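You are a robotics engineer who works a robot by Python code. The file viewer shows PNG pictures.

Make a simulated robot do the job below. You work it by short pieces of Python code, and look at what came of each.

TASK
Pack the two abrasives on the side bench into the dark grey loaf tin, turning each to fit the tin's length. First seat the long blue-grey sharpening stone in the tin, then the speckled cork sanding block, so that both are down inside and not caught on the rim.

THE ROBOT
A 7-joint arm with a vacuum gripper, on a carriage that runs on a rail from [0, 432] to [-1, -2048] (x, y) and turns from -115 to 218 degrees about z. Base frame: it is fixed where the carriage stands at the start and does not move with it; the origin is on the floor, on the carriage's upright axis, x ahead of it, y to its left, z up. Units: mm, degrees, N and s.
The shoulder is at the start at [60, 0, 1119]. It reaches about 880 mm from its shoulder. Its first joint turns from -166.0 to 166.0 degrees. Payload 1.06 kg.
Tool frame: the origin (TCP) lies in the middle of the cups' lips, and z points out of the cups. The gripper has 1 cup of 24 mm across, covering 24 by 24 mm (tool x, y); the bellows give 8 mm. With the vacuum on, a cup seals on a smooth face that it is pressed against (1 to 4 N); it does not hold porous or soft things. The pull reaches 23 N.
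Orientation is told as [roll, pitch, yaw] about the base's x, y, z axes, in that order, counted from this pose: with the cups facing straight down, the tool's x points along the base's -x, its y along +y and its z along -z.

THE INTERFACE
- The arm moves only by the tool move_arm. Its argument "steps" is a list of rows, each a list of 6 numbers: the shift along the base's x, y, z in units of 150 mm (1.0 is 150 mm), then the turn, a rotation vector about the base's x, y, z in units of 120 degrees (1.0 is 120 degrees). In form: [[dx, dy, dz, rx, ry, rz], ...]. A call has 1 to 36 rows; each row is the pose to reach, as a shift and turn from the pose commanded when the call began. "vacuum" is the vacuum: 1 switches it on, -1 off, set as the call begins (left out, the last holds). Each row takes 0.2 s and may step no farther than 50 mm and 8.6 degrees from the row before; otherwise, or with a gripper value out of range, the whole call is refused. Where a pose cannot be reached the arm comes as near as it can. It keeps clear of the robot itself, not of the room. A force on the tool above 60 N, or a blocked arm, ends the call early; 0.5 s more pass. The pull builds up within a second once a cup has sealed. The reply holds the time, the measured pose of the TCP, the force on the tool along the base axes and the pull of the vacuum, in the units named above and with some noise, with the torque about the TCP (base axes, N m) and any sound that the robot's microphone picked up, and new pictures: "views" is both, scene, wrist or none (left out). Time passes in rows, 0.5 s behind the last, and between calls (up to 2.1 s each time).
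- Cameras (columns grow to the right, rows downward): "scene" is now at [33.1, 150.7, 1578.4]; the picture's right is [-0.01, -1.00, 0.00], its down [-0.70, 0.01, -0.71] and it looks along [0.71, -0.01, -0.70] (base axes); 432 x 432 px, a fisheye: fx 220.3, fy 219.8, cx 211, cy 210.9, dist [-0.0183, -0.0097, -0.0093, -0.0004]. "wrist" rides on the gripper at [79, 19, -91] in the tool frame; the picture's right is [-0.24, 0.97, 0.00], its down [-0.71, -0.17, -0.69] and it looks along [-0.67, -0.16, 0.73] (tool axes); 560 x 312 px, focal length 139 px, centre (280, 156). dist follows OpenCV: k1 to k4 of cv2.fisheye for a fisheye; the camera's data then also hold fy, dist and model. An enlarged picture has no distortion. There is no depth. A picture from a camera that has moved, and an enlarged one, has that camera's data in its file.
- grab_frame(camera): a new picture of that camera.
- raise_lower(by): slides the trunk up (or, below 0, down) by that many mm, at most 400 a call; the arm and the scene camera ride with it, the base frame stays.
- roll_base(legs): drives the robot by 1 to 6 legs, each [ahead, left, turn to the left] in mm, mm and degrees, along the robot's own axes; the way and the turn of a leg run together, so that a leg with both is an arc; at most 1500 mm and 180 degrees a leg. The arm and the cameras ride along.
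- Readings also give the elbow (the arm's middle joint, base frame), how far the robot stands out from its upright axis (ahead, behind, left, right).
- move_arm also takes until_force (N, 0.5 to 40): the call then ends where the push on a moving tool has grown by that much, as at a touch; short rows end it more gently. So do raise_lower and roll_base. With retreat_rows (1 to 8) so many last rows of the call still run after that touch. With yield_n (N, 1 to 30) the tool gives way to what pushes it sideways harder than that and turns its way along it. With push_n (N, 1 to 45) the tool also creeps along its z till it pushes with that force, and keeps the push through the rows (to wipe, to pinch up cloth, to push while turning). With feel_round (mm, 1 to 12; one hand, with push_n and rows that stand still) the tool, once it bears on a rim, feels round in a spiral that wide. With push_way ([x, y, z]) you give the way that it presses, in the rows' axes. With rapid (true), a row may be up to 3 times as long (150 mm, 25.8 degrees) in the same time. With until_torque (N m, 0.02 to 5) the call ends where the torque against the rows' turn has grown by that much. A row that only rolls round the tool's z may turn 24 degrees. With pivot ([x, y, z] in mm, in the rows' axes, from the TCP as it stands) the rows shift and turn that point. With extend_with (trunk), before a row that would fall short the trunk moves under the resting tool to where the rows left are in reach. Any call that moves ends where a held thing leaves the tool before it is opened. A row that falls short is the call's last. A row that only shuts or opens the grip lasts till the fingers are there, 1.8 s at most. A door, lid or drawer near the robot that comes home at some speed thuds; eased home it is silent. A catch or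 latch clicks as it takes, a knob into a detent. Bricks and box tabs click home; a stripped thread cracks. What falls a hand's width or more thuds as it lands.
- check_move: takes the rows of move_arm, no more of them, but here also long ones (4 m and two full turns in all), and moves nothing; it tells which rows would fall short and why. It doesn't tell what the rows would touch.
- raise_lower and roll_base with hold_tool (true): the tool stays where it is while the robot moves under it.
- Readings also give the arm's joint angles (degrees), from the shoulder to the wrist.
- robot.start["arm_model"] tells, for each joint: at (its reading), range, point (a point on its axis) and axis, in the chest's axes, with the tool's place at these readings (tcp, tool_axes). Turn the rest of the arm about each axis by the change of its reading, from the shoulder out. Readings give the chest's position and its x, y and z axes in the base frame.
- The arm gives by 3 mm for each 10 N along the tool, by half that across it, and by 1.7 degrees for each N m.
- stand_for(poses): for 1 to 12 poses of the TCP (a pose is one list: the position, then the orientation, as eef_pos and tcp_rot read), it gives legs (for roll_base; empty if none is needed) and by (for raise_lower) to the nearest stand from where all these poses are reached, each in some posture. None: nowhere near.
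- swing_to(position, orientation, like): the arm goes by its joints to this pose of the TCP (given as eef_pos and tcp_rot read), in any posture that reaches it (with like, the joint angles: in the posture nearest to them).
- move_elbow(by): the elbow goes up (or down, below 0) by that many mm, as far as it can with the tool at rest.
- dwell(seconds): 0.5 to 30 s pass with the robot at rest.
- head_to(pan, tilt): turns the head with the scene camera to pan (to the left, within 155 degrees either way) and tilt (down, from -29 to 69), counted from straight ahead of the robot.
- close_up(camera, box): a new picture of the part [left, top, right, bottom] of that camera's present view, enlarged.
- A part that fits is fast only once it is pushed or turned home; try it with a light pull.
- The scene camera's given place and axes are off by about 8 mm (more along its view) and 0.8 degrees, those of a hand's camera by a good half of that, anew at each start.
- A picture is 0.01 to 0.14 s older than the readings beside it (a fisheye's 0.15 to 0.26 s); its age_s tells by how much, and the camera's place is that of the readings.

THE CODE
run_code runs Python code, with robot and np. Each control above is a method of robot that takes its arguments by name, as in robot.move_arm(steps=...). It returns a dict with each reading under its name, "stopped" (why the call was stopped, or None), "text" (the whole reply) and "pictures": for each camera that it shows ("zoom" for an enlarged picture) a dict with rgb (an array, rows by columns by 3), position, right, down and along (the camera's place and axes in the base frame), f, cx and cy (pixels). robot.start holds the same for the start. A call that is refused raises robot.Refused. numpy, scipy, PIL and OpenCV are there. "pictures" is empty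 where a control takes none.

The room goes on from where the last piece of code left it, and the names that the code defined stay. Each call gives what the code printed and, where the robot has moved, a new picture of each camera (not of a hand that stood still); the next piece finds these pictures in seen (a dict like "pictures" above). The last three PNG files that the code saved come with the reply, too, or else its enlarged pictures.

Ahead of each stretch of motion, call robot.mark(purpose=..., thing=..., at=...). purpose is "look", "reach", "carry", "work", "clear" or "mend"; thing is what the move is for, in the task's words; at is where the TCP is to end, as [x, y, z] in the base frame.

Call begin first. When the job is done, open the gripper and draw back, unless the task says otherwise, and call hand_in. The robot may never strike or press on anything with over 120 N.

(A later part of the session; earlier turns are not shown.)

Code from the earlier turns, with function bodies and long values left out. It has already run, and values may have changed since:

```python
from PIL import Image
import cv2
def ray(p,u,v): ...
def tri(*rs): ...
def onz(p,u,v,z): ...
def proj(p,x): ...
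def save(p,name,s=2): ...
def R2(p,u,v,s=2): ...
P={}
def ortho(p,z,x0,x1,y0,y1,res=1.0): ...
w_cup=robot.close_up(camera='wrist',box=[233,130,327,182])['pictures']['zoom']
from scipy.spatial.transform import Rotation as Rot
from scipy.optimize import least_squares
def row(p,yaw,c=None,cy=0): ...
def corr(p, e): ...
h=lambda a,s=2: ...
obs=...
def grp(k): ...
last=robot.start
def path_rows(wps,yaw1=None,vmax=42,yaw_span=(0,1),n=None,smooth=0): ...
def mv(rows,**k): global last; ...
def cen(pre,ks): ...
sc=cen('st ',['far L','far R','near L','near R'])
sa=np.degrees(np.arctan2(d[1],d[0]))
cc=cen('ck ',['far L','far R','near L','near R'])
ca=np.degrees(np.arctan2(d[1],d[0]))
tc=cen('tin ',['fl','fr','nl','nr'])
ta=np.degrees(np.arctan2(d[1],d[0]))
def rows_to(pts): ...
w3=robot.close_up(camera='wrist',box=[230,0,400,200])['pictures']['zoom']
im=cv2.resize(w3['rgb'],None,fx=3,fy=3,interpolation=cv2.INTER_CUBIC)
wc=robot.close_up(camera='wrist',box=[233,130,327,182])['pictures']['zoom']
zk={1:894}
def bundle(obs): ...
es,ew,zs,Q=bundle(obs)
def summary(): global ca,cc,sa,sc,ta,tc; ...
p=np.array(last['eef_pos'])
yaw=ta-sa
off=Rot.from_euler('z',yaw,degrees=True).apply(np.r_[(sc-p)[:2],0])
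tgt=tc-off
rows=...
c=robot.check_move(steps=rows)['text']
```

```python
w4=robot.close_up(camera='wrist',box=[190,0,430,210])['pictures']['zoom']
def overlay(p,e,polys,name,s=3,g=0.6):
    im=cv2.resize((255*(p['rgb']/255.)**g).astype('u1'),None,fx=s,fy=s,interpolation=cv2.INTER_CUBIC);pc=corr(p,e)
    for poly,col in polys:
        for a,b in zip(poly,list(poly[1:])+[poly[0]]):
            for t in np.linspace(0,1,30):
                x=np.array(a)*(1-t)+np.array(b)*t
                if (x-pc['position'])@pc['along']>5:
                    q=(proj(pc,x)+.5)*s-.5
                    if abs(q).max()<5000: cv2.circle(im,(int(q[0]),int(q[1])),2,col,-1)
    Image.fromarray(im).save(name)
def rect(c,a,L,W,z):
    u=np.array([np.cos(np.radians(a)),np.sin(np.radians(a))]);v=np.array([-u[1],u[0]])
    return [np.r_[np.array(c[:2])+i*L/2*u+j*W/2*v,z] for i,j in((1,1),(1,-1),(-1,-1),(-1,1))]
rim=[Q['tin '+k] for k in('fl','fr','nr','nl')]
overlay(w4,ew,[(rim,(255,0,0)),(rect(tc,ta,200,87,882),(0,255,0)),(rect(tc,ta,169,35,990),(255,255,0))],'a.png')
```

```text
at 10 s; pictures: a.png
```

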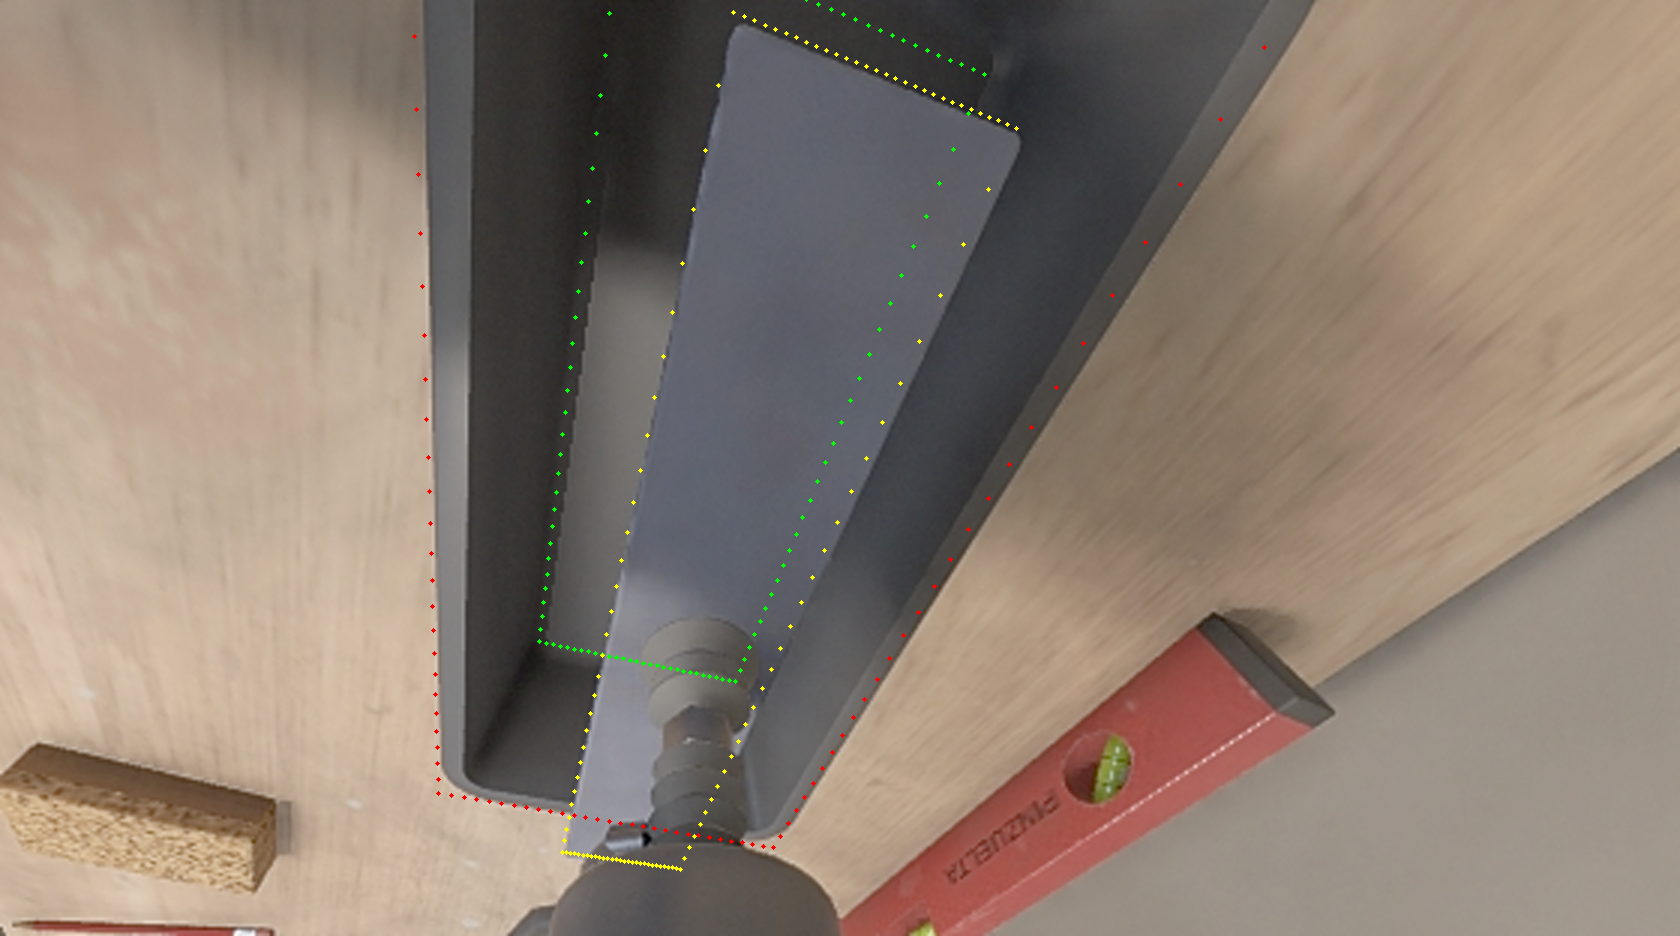

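```python
T=np.array([695.8,160.0])
robot.mark(purpose='carry',thing='long blue-grey sharpening stone',at=[*map(float,T),895])
mv(path_rows([[*T,908]],vmax=26))
if not last['stopped'] and abs(last['force'][2])<4:
    mv(rows_to([[*T,z] for z in (904,900,897,894.5,892,889.5,887,884.5)]),until_force=3)
```

```text
t: 11.0
eef_pos: [696.9, 159.8, 909.1]
tcp_rot: [0.1, 0.1, -52.7]
force: [-0.2, 0.7, -1.5]
torque: [-0.06, -0.01, 0.0]
pull: 23.0
joint angles: [-28.1, 72.9, -38.5, 44.6, 39.0, 71.6, 53.3]
elbow: [355.5, 131.8, 1189.0]
joints allow a turn about the tool's z of: [120.0, -240.0]
trunk travel left (down, up): [-526.0, 64.0]
robot x, y, heading: [1.5, 2.1, -0.1]
stands out: [741.0, 223.0, 642.0, 2259.0]
chest position: [0.2, -0.6, 1119.1]
chest axes: [[1.0, 0.0, -0.0001], [0.0, 1.0, 0.0], [0.0001, 0.0, 1.0]]
head pan, tilt: [-0.7, 44.6]
t: 12.4
eef_pos: [695.6, 160.5, 899.7]
tcp_rot: [0.0, 0.1, -52.7]
force: [0.3, -0.1, -1.6]
torque: [0.0, -0.03, -0.01]
pull: 23.2
joint angles: [-28.2, 73.4, -38.1, 45.2, 39.0, 70.5, 53.2]
elbow: [356.7, 135.7, 1187.6]
joints allow a turn about the tool's z of: [120.0, -240.0]
trunk travel left (down, up): [-526.0, 64.0]
robot x, y, heading: [1.5, 2.1, -0.1]
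stands out: [740.0, 223.0, 642.0, 2259.0]
chest position: [0.3, -0.6, 1119.1]
chest axes: [[1.0, 0.0, -0.0002], [0.0, 1.0, 0.0], [0.0002, 0.0, 1.0]]
head pan, tilt: [-0.7, 44.6]
stopped in row 5: the force on the tool changed by as much as was asked; the commanded pose now lies on the row's line, as far along as the tool got
at 12 s; pictures: scene, wrist
```

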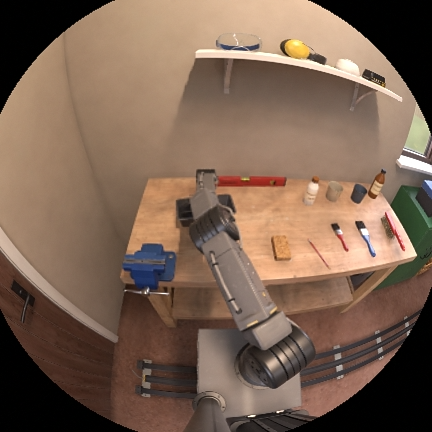

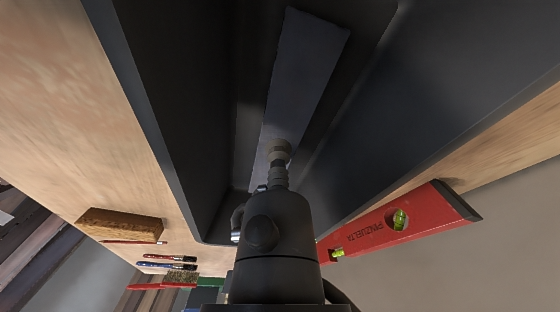

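```python
w5=robot.close_up(camera='wrist',box=[150,0,450,260])['pictures']['zoom']
overlay(w5,ew,[(rim,(255,0,0)),(rect(tc,ta,200,87,882),(0,255,0))],'a.png',g=.5)
```

```text
at 12 s; pictures: a.png
```

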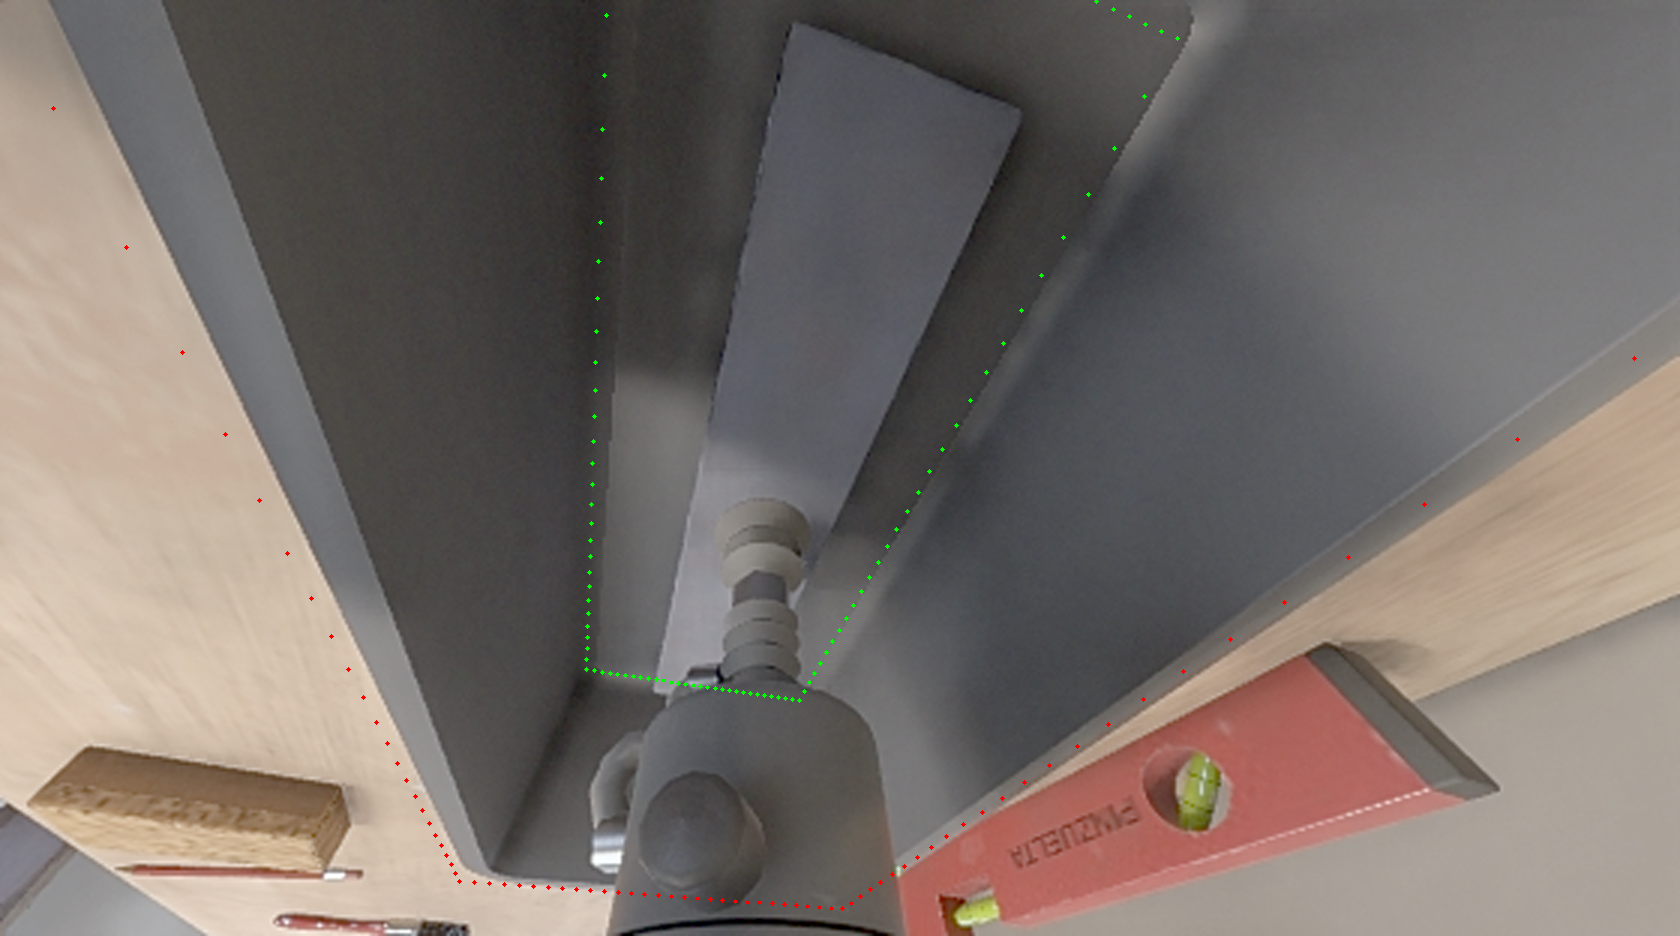

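```python
mv([[0,0,-2/150,0,0,0]])
```

```text
t: 12.7
eef_pos: [695.6, 160.5, 899.6]
tcp_rot: [0.1, 0.1, -52.7]
force: [0.0, -0.4, 1.3]
torque: [-0.01, -0.02, -0.04]
pull: 22.9
joint angles: [-28.2, 73.5, -38.1, 45.2, 39.0, 70.5, 53.2]
elbow: [356.7, 135.7, 1187.6]
joints allow a turn about the tool's z of: [120.0, -240.0]
trunk travel left (down, up): [-526.0, 64.0]
robot x, y, heading: [1.5, 2.1, -0.1]
stands out: [740.0, 223.0, 642.0, 2259.0]
chest position: [0.0, -0.6, 1119.2]
chest axes: [[1.0, 0.0, 0.0001], [0.0, 1.0, 0.0], [-0.0001, 0.0, 1.0]]
head pan, tilt: [-0.7, 44.6]
at 13 s; pictures: scene, wrist
```

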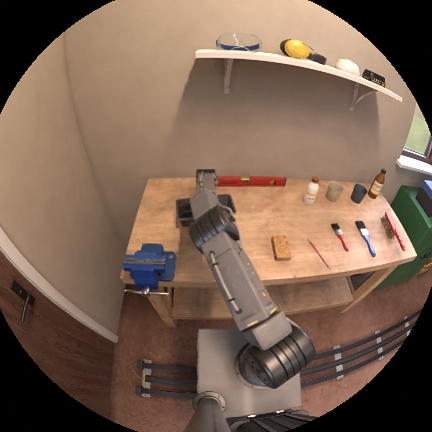

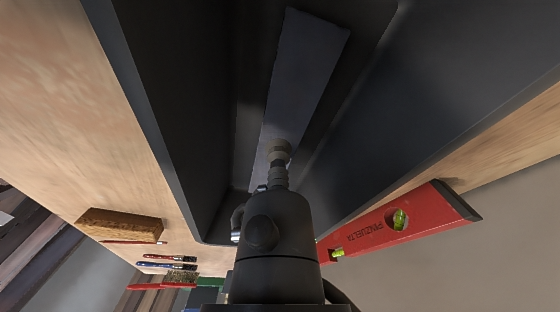

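```python
p=np.array(last['eef_pos'])
robot.mark(purpose='clear',thing='long blue-grey sharpening stone',at=[float(p[0]),float(p[1]),980])
mv([[0,0,0,0,0,0],[0,0,1/150,0,0,0]]+[[0,0,z/150,0,0,0] for z in (4,14,36,62,80)],vacuum=-1)
w6=robot.close_up(camera='wrist',box=[190,0,430,210])['pictures']['zoom']
overlay(w6,ew,[(rim,(255,0,0)),(rect(tc,ta,169,35,899),(255,255,0))],'a.png',g=.5)
if last['pull']<2 and not last['stopped']:
    robot.mark(purpose='reach',thing='speckled cork sanding block',at=[510,-140.5,906])
    rows=path_rows([[p[0]-20,p[1]-35,1000],[535,-100,995],[510,-140.5,935]],yaw1=0,smooth=3,yaw_span=(0,.9))
    c=robot.check_move(steps=rows)['text'];print(len(rows),c)
    if c.startswith('every'):
        mv(rows)
        w7=robot.close_up(camera='wrist',box=[215,0,400,190])['pictures']['zoom']
        ck=[Q['ck '+k] for k in('far L','far R','near R','near L')]
        overlay(w7,ew,[(ck,(255,0,0))],'b.png',g=.9)
```

```text
t: 15.0
eef_pos: [695.8, 159.6, 977.1]
tcp_rot: [0.1, 0.0, -52.7]
force: [0.7, -0.2, 0.1]
torque: [-0.03, -0.02, -0.01]
pull: 0.1
joint angles: [-28.1, 67.0, -38.9, 44.2, 36.4, 77.3, 54.3]
elbow: [351.4, 126.3, 1221.3]
joints allow a turn about the tool's z of: [120.0, -240.0]
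trunk travel left (down, up): [-526.0, 64.0]
robot x, y, heading: [1.5, 2.1, -0.1]
stands out: [740.0, 223.0, 642.0, 2259.0]
chest position: [0.1, -0.6, 1119.1]
chest axes: [[1.0, 0.0, 0.0], [0.0, 1.0, 0.0], [0.0, 0.0, 1.0]]
head pan, tilt: [-0.7, 44.6]
14 every row is in reach
t: 18.1
eef_pos: [510.0, -140.4, 934.6]
tcp_rot: [0.2, -0.1, 0.0]
force: [-0.1, 0.1, -0.1]
torque: [-0.03, -0.01, -0.02]
pull: 0.2
joint angles: [-8.2, 38.6, -32.1, 105.3, 28.7, 44.2, -39.3]
elbow: [294.0, 13.1, 1360.4]
joints allow a turn about the tool's z of: [240.0, -200.0]
trunk travel left (down, up): [-526.0, 64.0]
robot x, y, heading: [1.5, 2.1, -0.1]
stands out: [568.0, 223.0, 642.0, 2259.0]
chest position: [0.1, -0.7, 1119.3]
chest axes: [[1.0, 0.0, -0.0001], [0.0, 1.0, 0.0001], [0.0001, -0.0001, 1.0]]
head pan, tilt: [-0.7, 44.6]
at 18 s; pictures: scene, wrist, a.png, b.png
```

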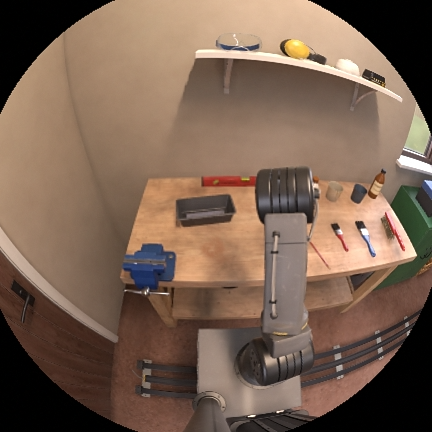

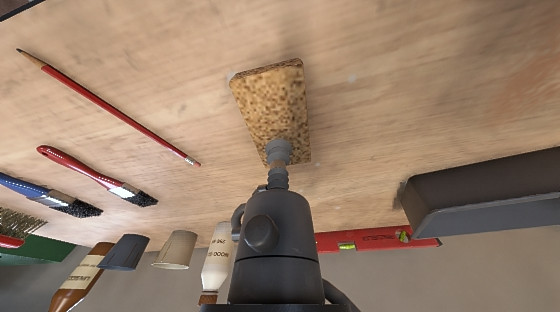

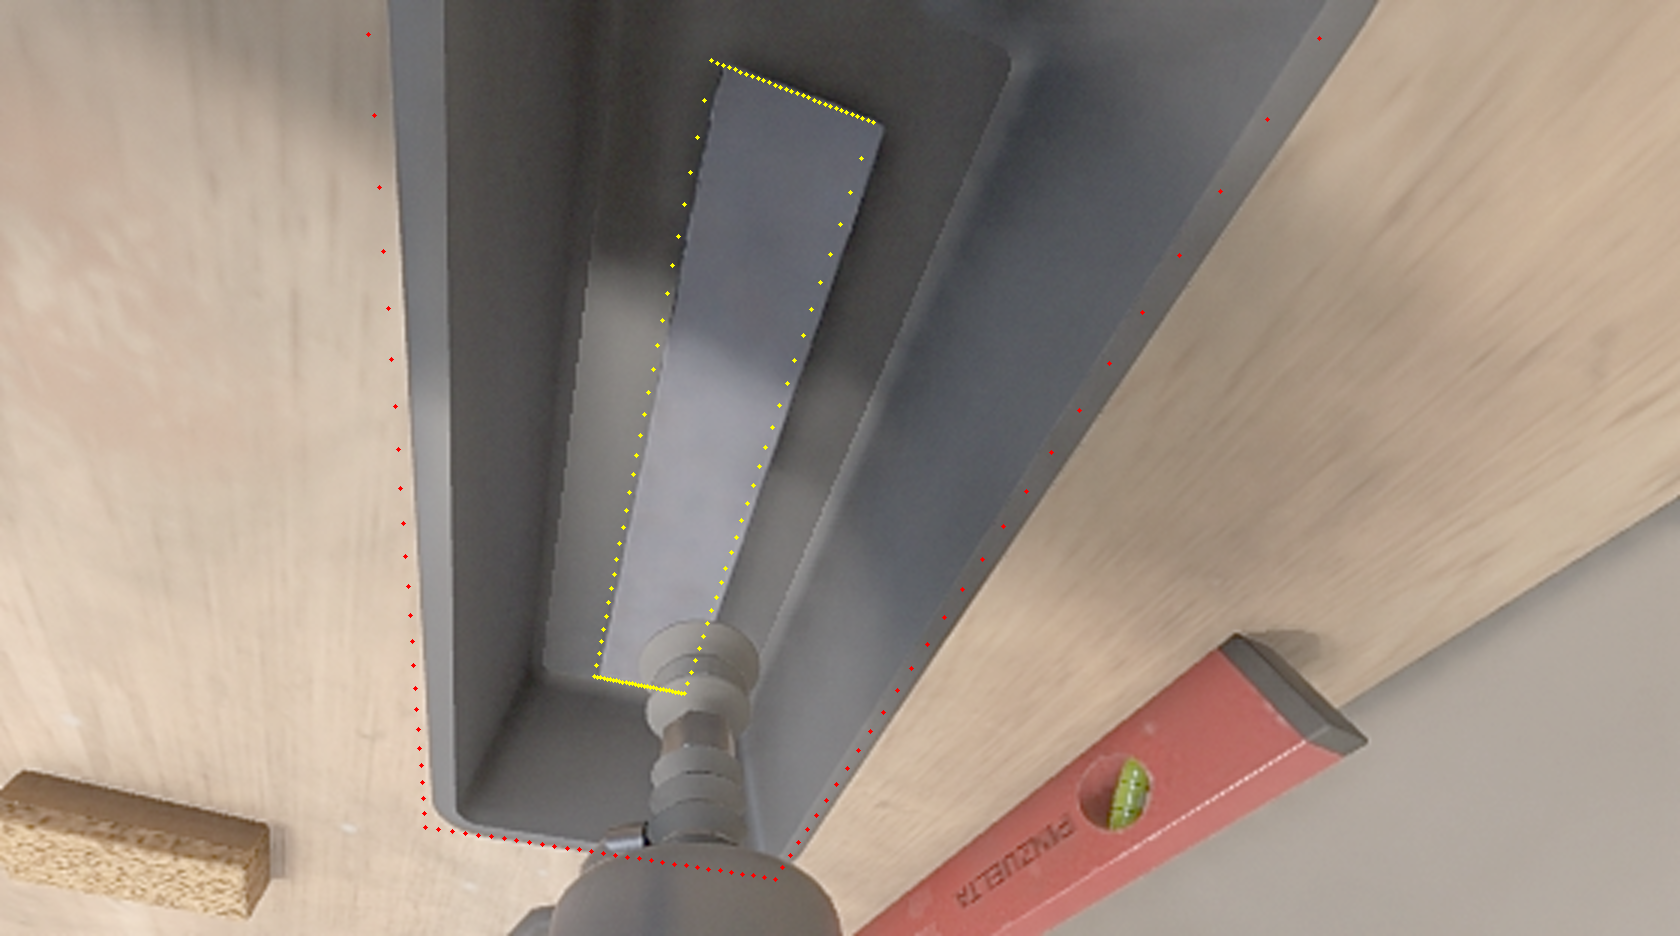

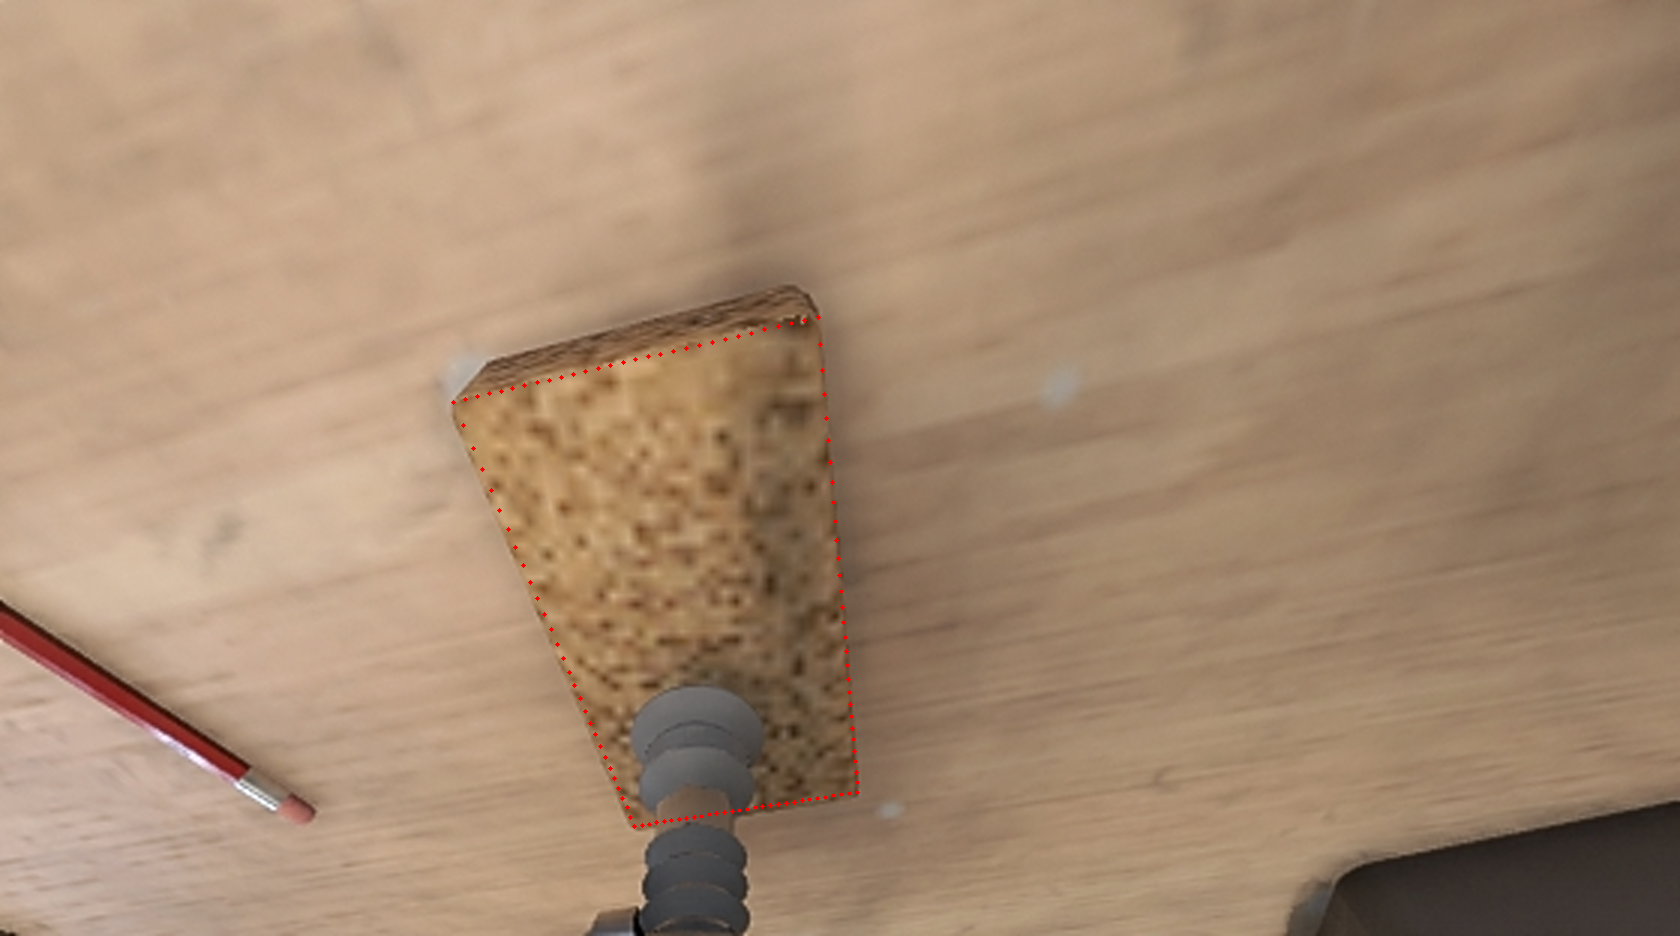

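```python
robot.mark(purpose='reach',thing='speckled cork sanding block',at=[509.5,-140.5,906])
mv(rows_to([[509.5,-140.5,z] for z in (924,914,910,907,904,901,898,895)]),vacuum=1,until_force=3)
```

```text
t: 20.0
eef_pos: [508.6, -141.6, 909.8]
tcp_rot: [0.2, -0.1, 0.0]
force: [0.1, -0.1, 0.6]
torque: [-0.03, 0.02, 0.01]
pull: 23.1
joint angles: [-6.6, 41.2, -30.1, 105.5, 30.2, 41.3, -40.5]
elbow: [300.4, 7.8, 1347.4]
joints allow a turn about the tool's z of: [240.0, -200.0]
trunk travel left (down, up): [-526.0, 64.0]
robot x, y, heading: [1.5, 2.1, -0.1]
stands out: [567.0, 223.0, 642.0, 2259.0]
chest position: [0.1, -0.6, 1119.3]
chest axes: [[1.0, 0.0, 0.0], [0.0, 1.0, 0.0], [0.0, 0.0, 1.0]]
head pan, tilt: [-0.7, 44.6]
stopped in row 5: the force on the tool changed by as much as was asked; the commanded pose now lies on the row's line, as far along as the tool got
at 20 s; pictures: scene, wrist
```

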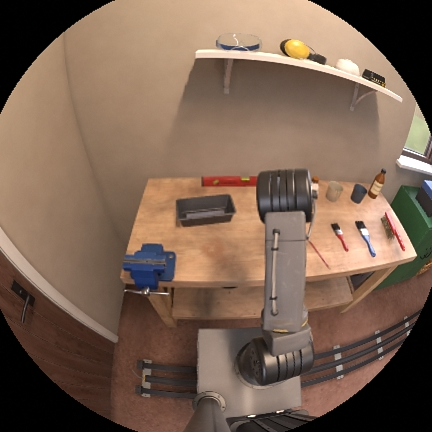

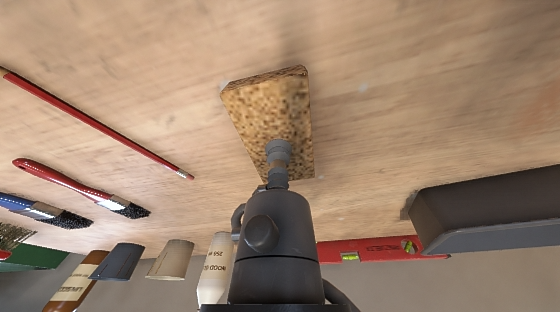

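```python
p=np.array(last['eef_pos']);yaw=ta-ca
stc=np.array([694.8,161.8,0])
off=Rot.from_euler('z',yaw,degrees=True).apply(np.r_[(cc-p)[:2],0]);tgt=stc-off;print(tgt,yaw)
rows=path_rows([[p[0],p[1],955],[p[0]+30,p[1]+50,1012],[tgt[0]-25,tgt[1]-42,1018],[tgt[0],tgt[1],1000]],yaw1=yaw,yaw_span=(.08,.96),smooth=3,vmax=38)
c=robot.check_move(steps=rows)['text'];print(len(rows),c)
if c.startswith('every'):
    robot.mark(purpose='carry',thing='speckled cork sanding block',at=[float(tgt[0]),float(tgt[1]),927])
    mv(rows)
    w8=robot.close_up(camera='wrist',box=[170,0,410,210])['pictures']['zoom']
    overlay(w8,ew,[(rim,(255,0,0)),(rect(stc,ta,169,35,899),(0,255,0)),(rect(stc,ta,108,61,last['eef_pos'][2]-3),(255,255,0))],'a.png')
```

```text
[693.5 162.    0. ] -79.73302636644806
17 every row is in reach
t: 23.6
eef_pos: [694.1, 163.1, 1000.8]
tcp_rot: [0.1, -0.2, -79.5]
force: [-0.1, -0.4, -0.1]
torque: [0.0, 0.01, 0.02]
pull: 23.0
joint angles: [-29.9, 66.5, -44.0, 43.4, 40.1, 80.5, 80.5]
elbow: [345.6, 133.4, 1226.7]
joints allow a turn about the tool's z of: [90.0, -270.0]
trunk travel left (down, up): [-526.0, 64.0]
robot x, y, heading: [1.5, 2.1, -0.1]
stands out: [732.0, 223.0, 642.0, 2259.0]
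chest position: [0.2, -0.5, 1119.3]
chest axes: [[1.0, 0.0, -0.0001], [0.0, 1.0, -0.0001], [0.0001, 0.0001, 1.0]]
head pan, tilt: [-0.7, 44.6]
at 24 s; pictures: scene, wrist, a.png
```

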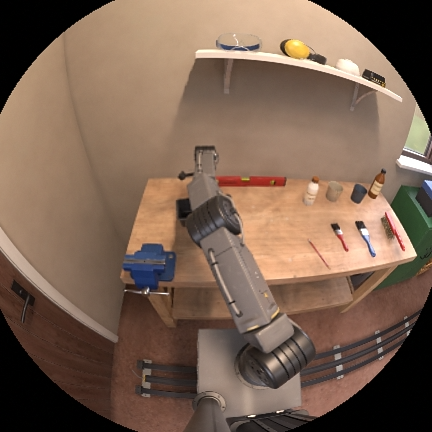

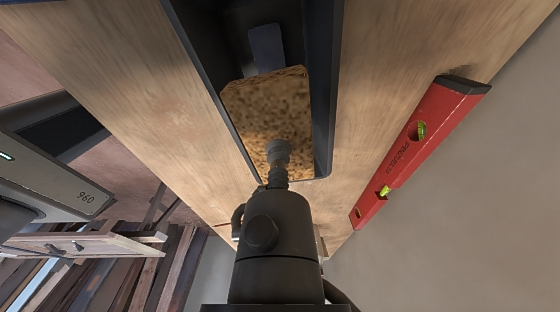

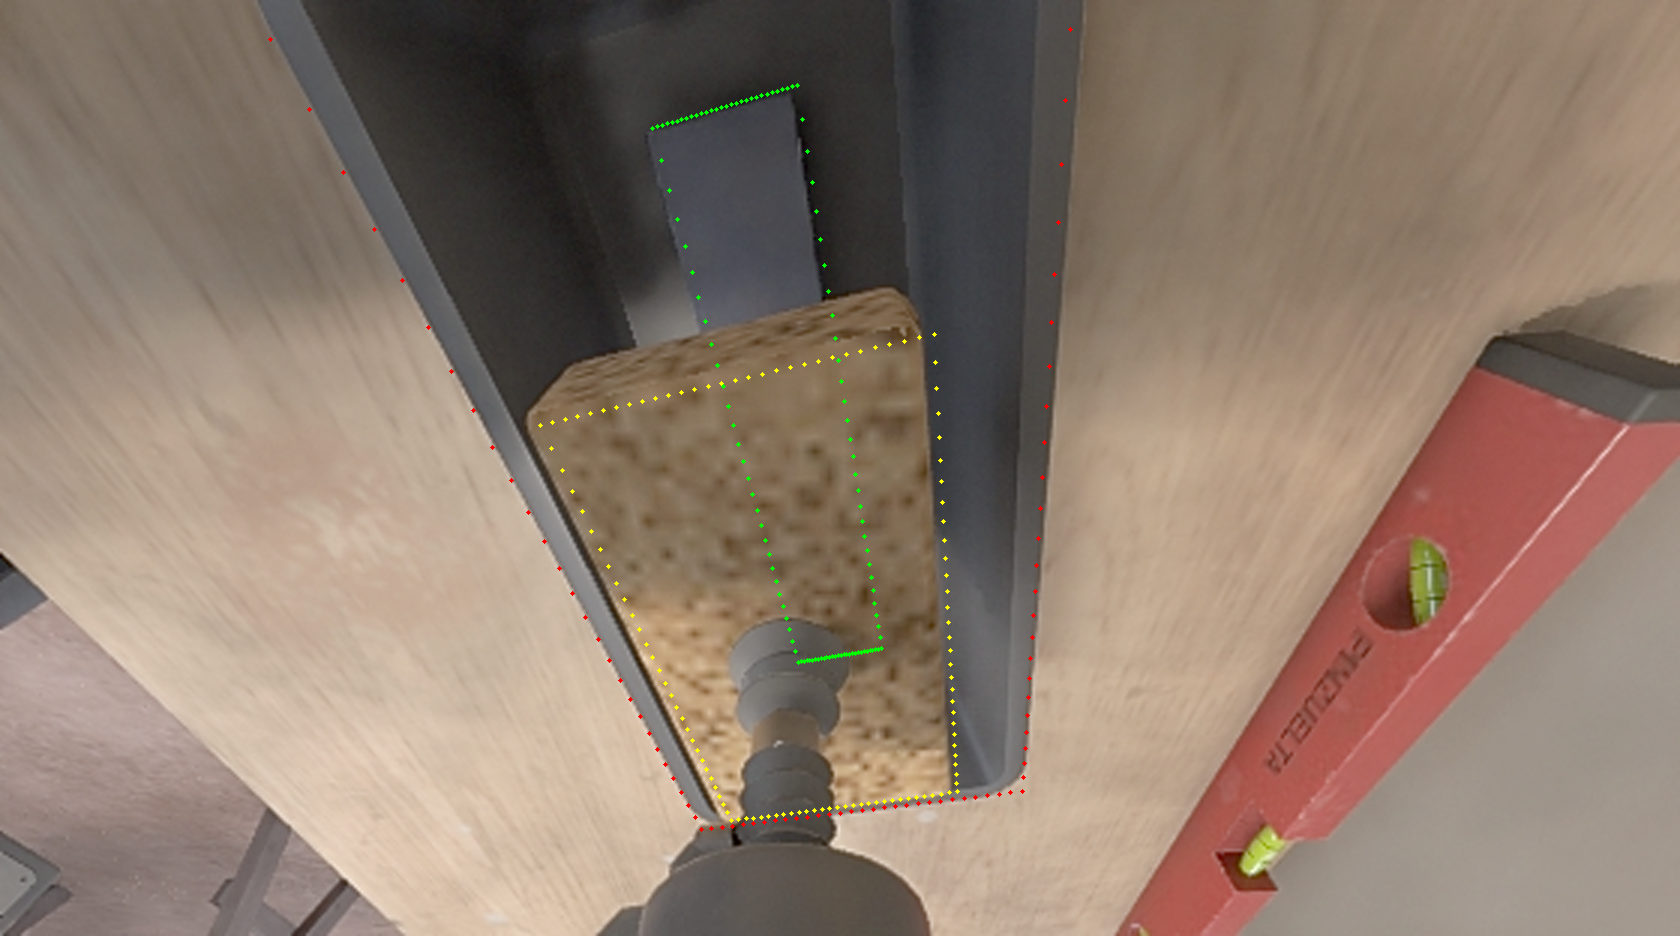

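```python
T=np.array([694.8,162.3])
robot.mark(purpose='carry',thing='speckled cork sanding block',at=[*map(float,T),927])
mv(path_rows([[*T,938]],vmax=26))
if not last['stopped'] and abs(last['force'][2])<2.5:
    mv(rows_to([[*T,z] for z in (934,931,928.5,926,923.5,921,918.5,916)]),until_force=3)
```

```text
t: 24.8
eef_pos: [694.7, 162.4, 937.4]
tcp_rot: [0.1, -0.2, -79.5]
force: [0.4, 0.3, -1.0]
torque: [-0.02, -0.01, 0.0]
pull: 22.8
joint angles: [-29.8, 70.8, -41.9, 45.4, 40.8, 74.1, 79.8]
elbow: [352.8, 138.7, 1202.0]
joints allow a turn about the tool's z of: [90.0, -270.0]
trunk travel left (down, up): [-526.0, 64.0]
robot x, y, heading: [1.5, 2.1, -0.1]
stands out: [732.0, 223.0, 642.0, 2259.0]
chest position: [0.2, -0.6, 1119.3]
chest axes: [[1.0, 0.0, -0.0001], [0.0, 1.0, 0.0], [0.0001, 0.0, 1.0]]
head pan, tilt: [-0.7, 44.6]
t: 26.4
eef_pos: [694.5, 163.4, 927.2]
tcp_rot: [0.1, -0.1, -79.5]
force: [0.3, 0.5, 0.2]
torque: [0.05, -0.02, 0.0]
pull: 22.5
joint angles: [-29.6, 71.5, -41.5, 45.5, 40.8, 73.3, 79.7]
elbow: [352.0, 140.3, 1200.5]
joints allow a turn about the tool's z of: [90.0, -270.0]
trunk travel left (down, up): [-526.0, 64.0]
robot x, y, heading: [1.5, 2.1, -0.1]
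stands out: [732.0, 223.0, 642.0, 2259.0]
chest position: [0.1, -0.6, 1119.2]
chest axes: [[1.0, 0.0, 0.0], [0.0, 1.0, 0.0], [0.0, 0.0, 1.0]]
head pan, tilt: [-0.7, 44.6]
stopped in row 5: the force on the tool changed by as much as was asked; the commanded pose now lies on the row's line, as far along as the tool got
at 26 s; pictures: scene, wrist
```

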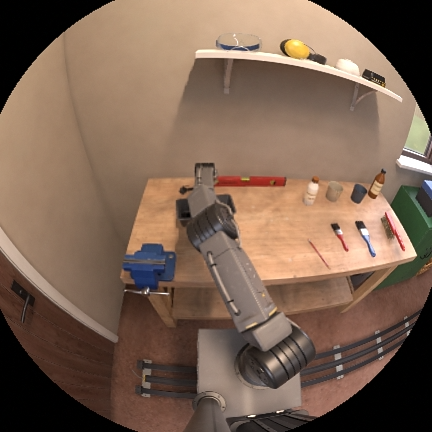

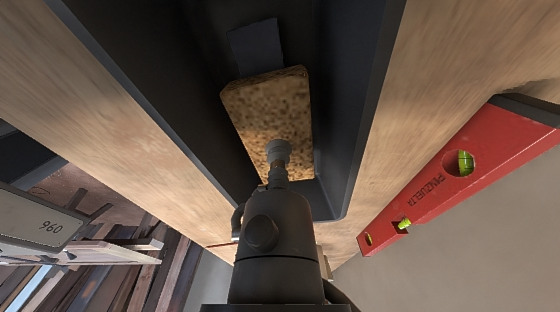

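```python
p=np.array(last['eef_pos']);end=[590,10,1080]
robot.mark(purpose='clear',thing='speckled cork sanding block',at=end)
rows=[[0,0,0,0,0,0],[0,0,0,0,0,0]]+path_rows([[p[0],p[1],985],[p[0]-15,p[1]-20,1045],end],smooth=3,vmax=38)
c=robot.check_move(steps=rows)['text'];print(len(rows),c)
if c.startswith('every'):
    mv(rows,vacuum=-1)
    f1=robot.close_up(camera='scene',box=[170,176,242,248])['pictures']['zoom'];save(f1,'a.png')
```

```text
14 every row is in reach
t: 30.1
eef_pos: [590.3, 9.7, 1080.4]
tcp_rot: [0.1, -0.1, -79.5]
force: [0.0, 0.2, 0.3]
torque: [0.04, 0.0, -0.02]
pull: 0.1
joint angles: [-34.3, 39.0, -50.1, 84.3, 30.7, 70.9, 60.1]
elbow: [265.1, 103.8, 1360.9]
joints allow a turn about the tool's z of: [130.0, -260.0]
trunk travel left (down, up): [-526.0, 64.0]
robot x, y, heading: [1.5, 2.1, -0.1]
stands out: [638.0, 223.0, 642.0, 2259.0]
chest position: [0.1, -0.6, 1118.8]
chest axes: [[1.0, 0.0, 0.0], [0.0, 1.0, 0.0], [0.0, 0.0, 1.0]]
head pan, tilt: [-0.7, 44.6]
at 30 s; pictures: scene, wrist, a.png
```

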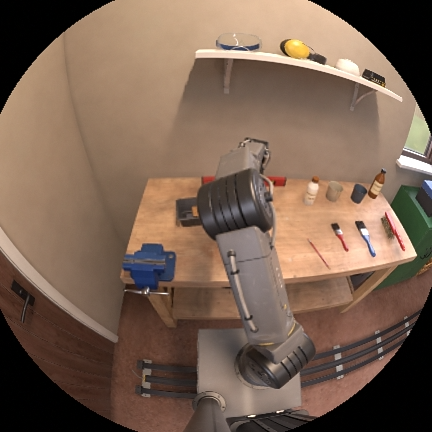

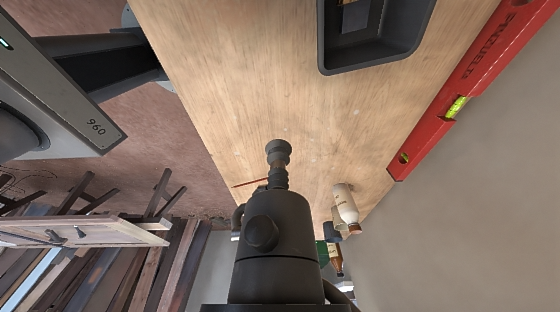

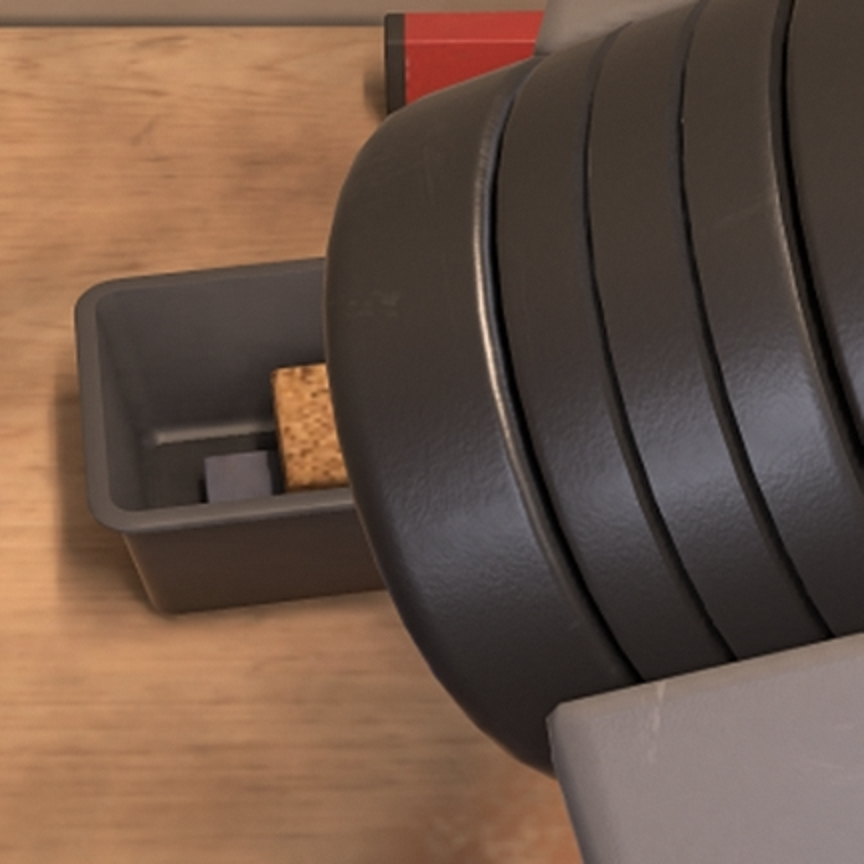

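```python
polys=[(rim,(255,0,0)),(rect(stc,ta,169,35,896),(0,255,0)),(rect(stc,ta,108,61,923),(255,255,0))]
overlay(f1,es,polys,'a.png',s=2,g=.8)
f2=robot.close_up(camera='wrist',box=[300,0,450,85])['pictures']['zoom']
overlay(f2,ew,polys,'b.png',s=2)
```

```text
at 30 s; pictures: a.png, b.png
```

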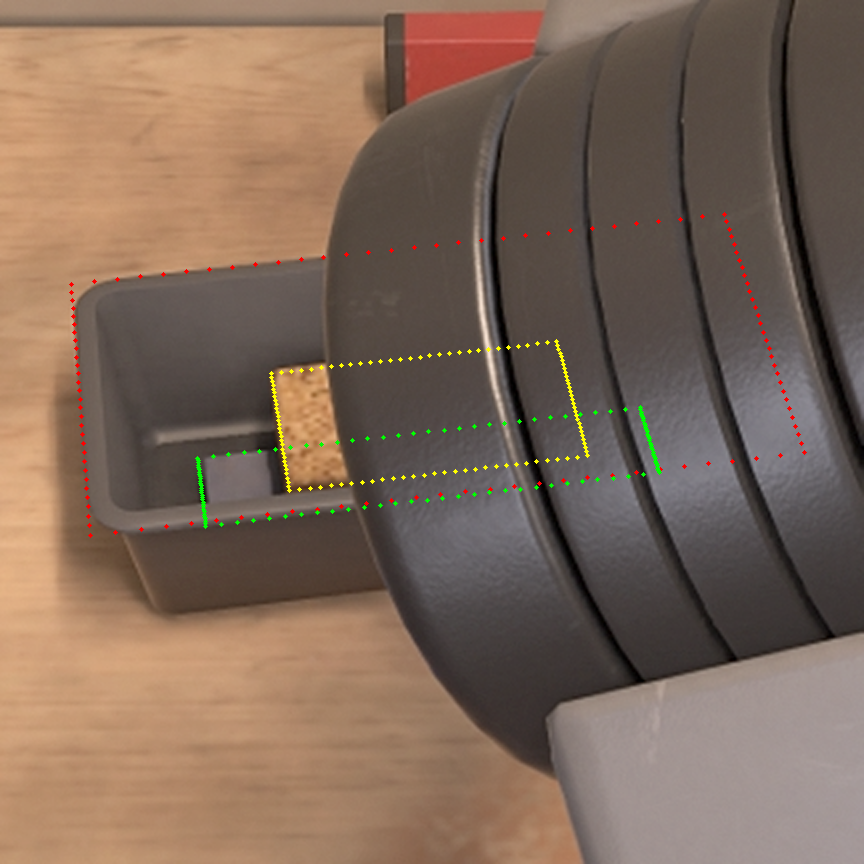

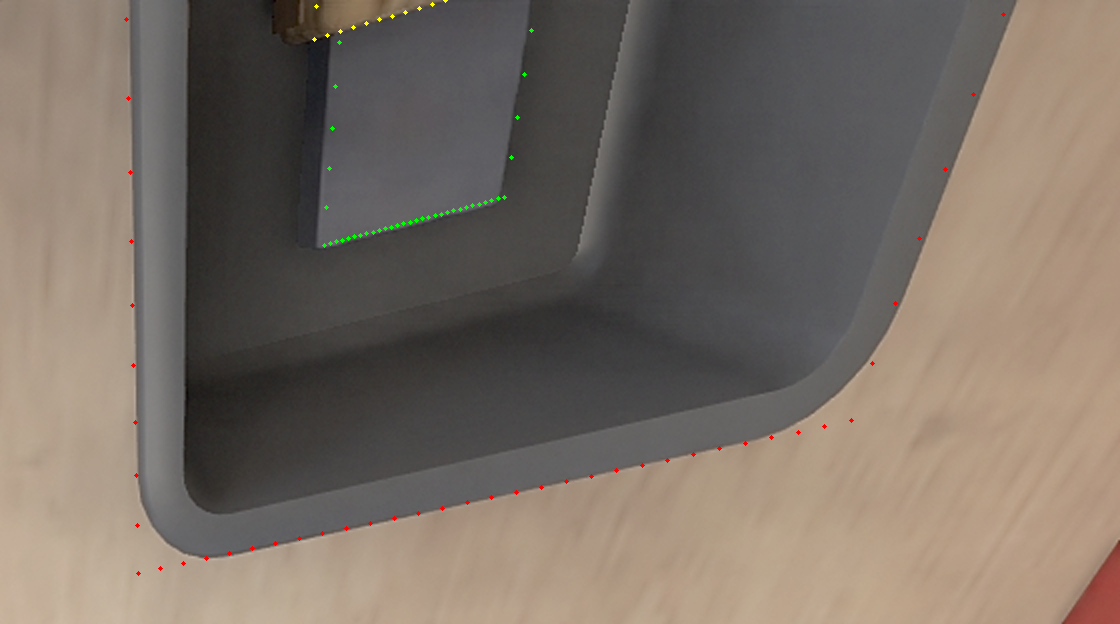

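Request:
hand_in()

```text
Handed in.
```

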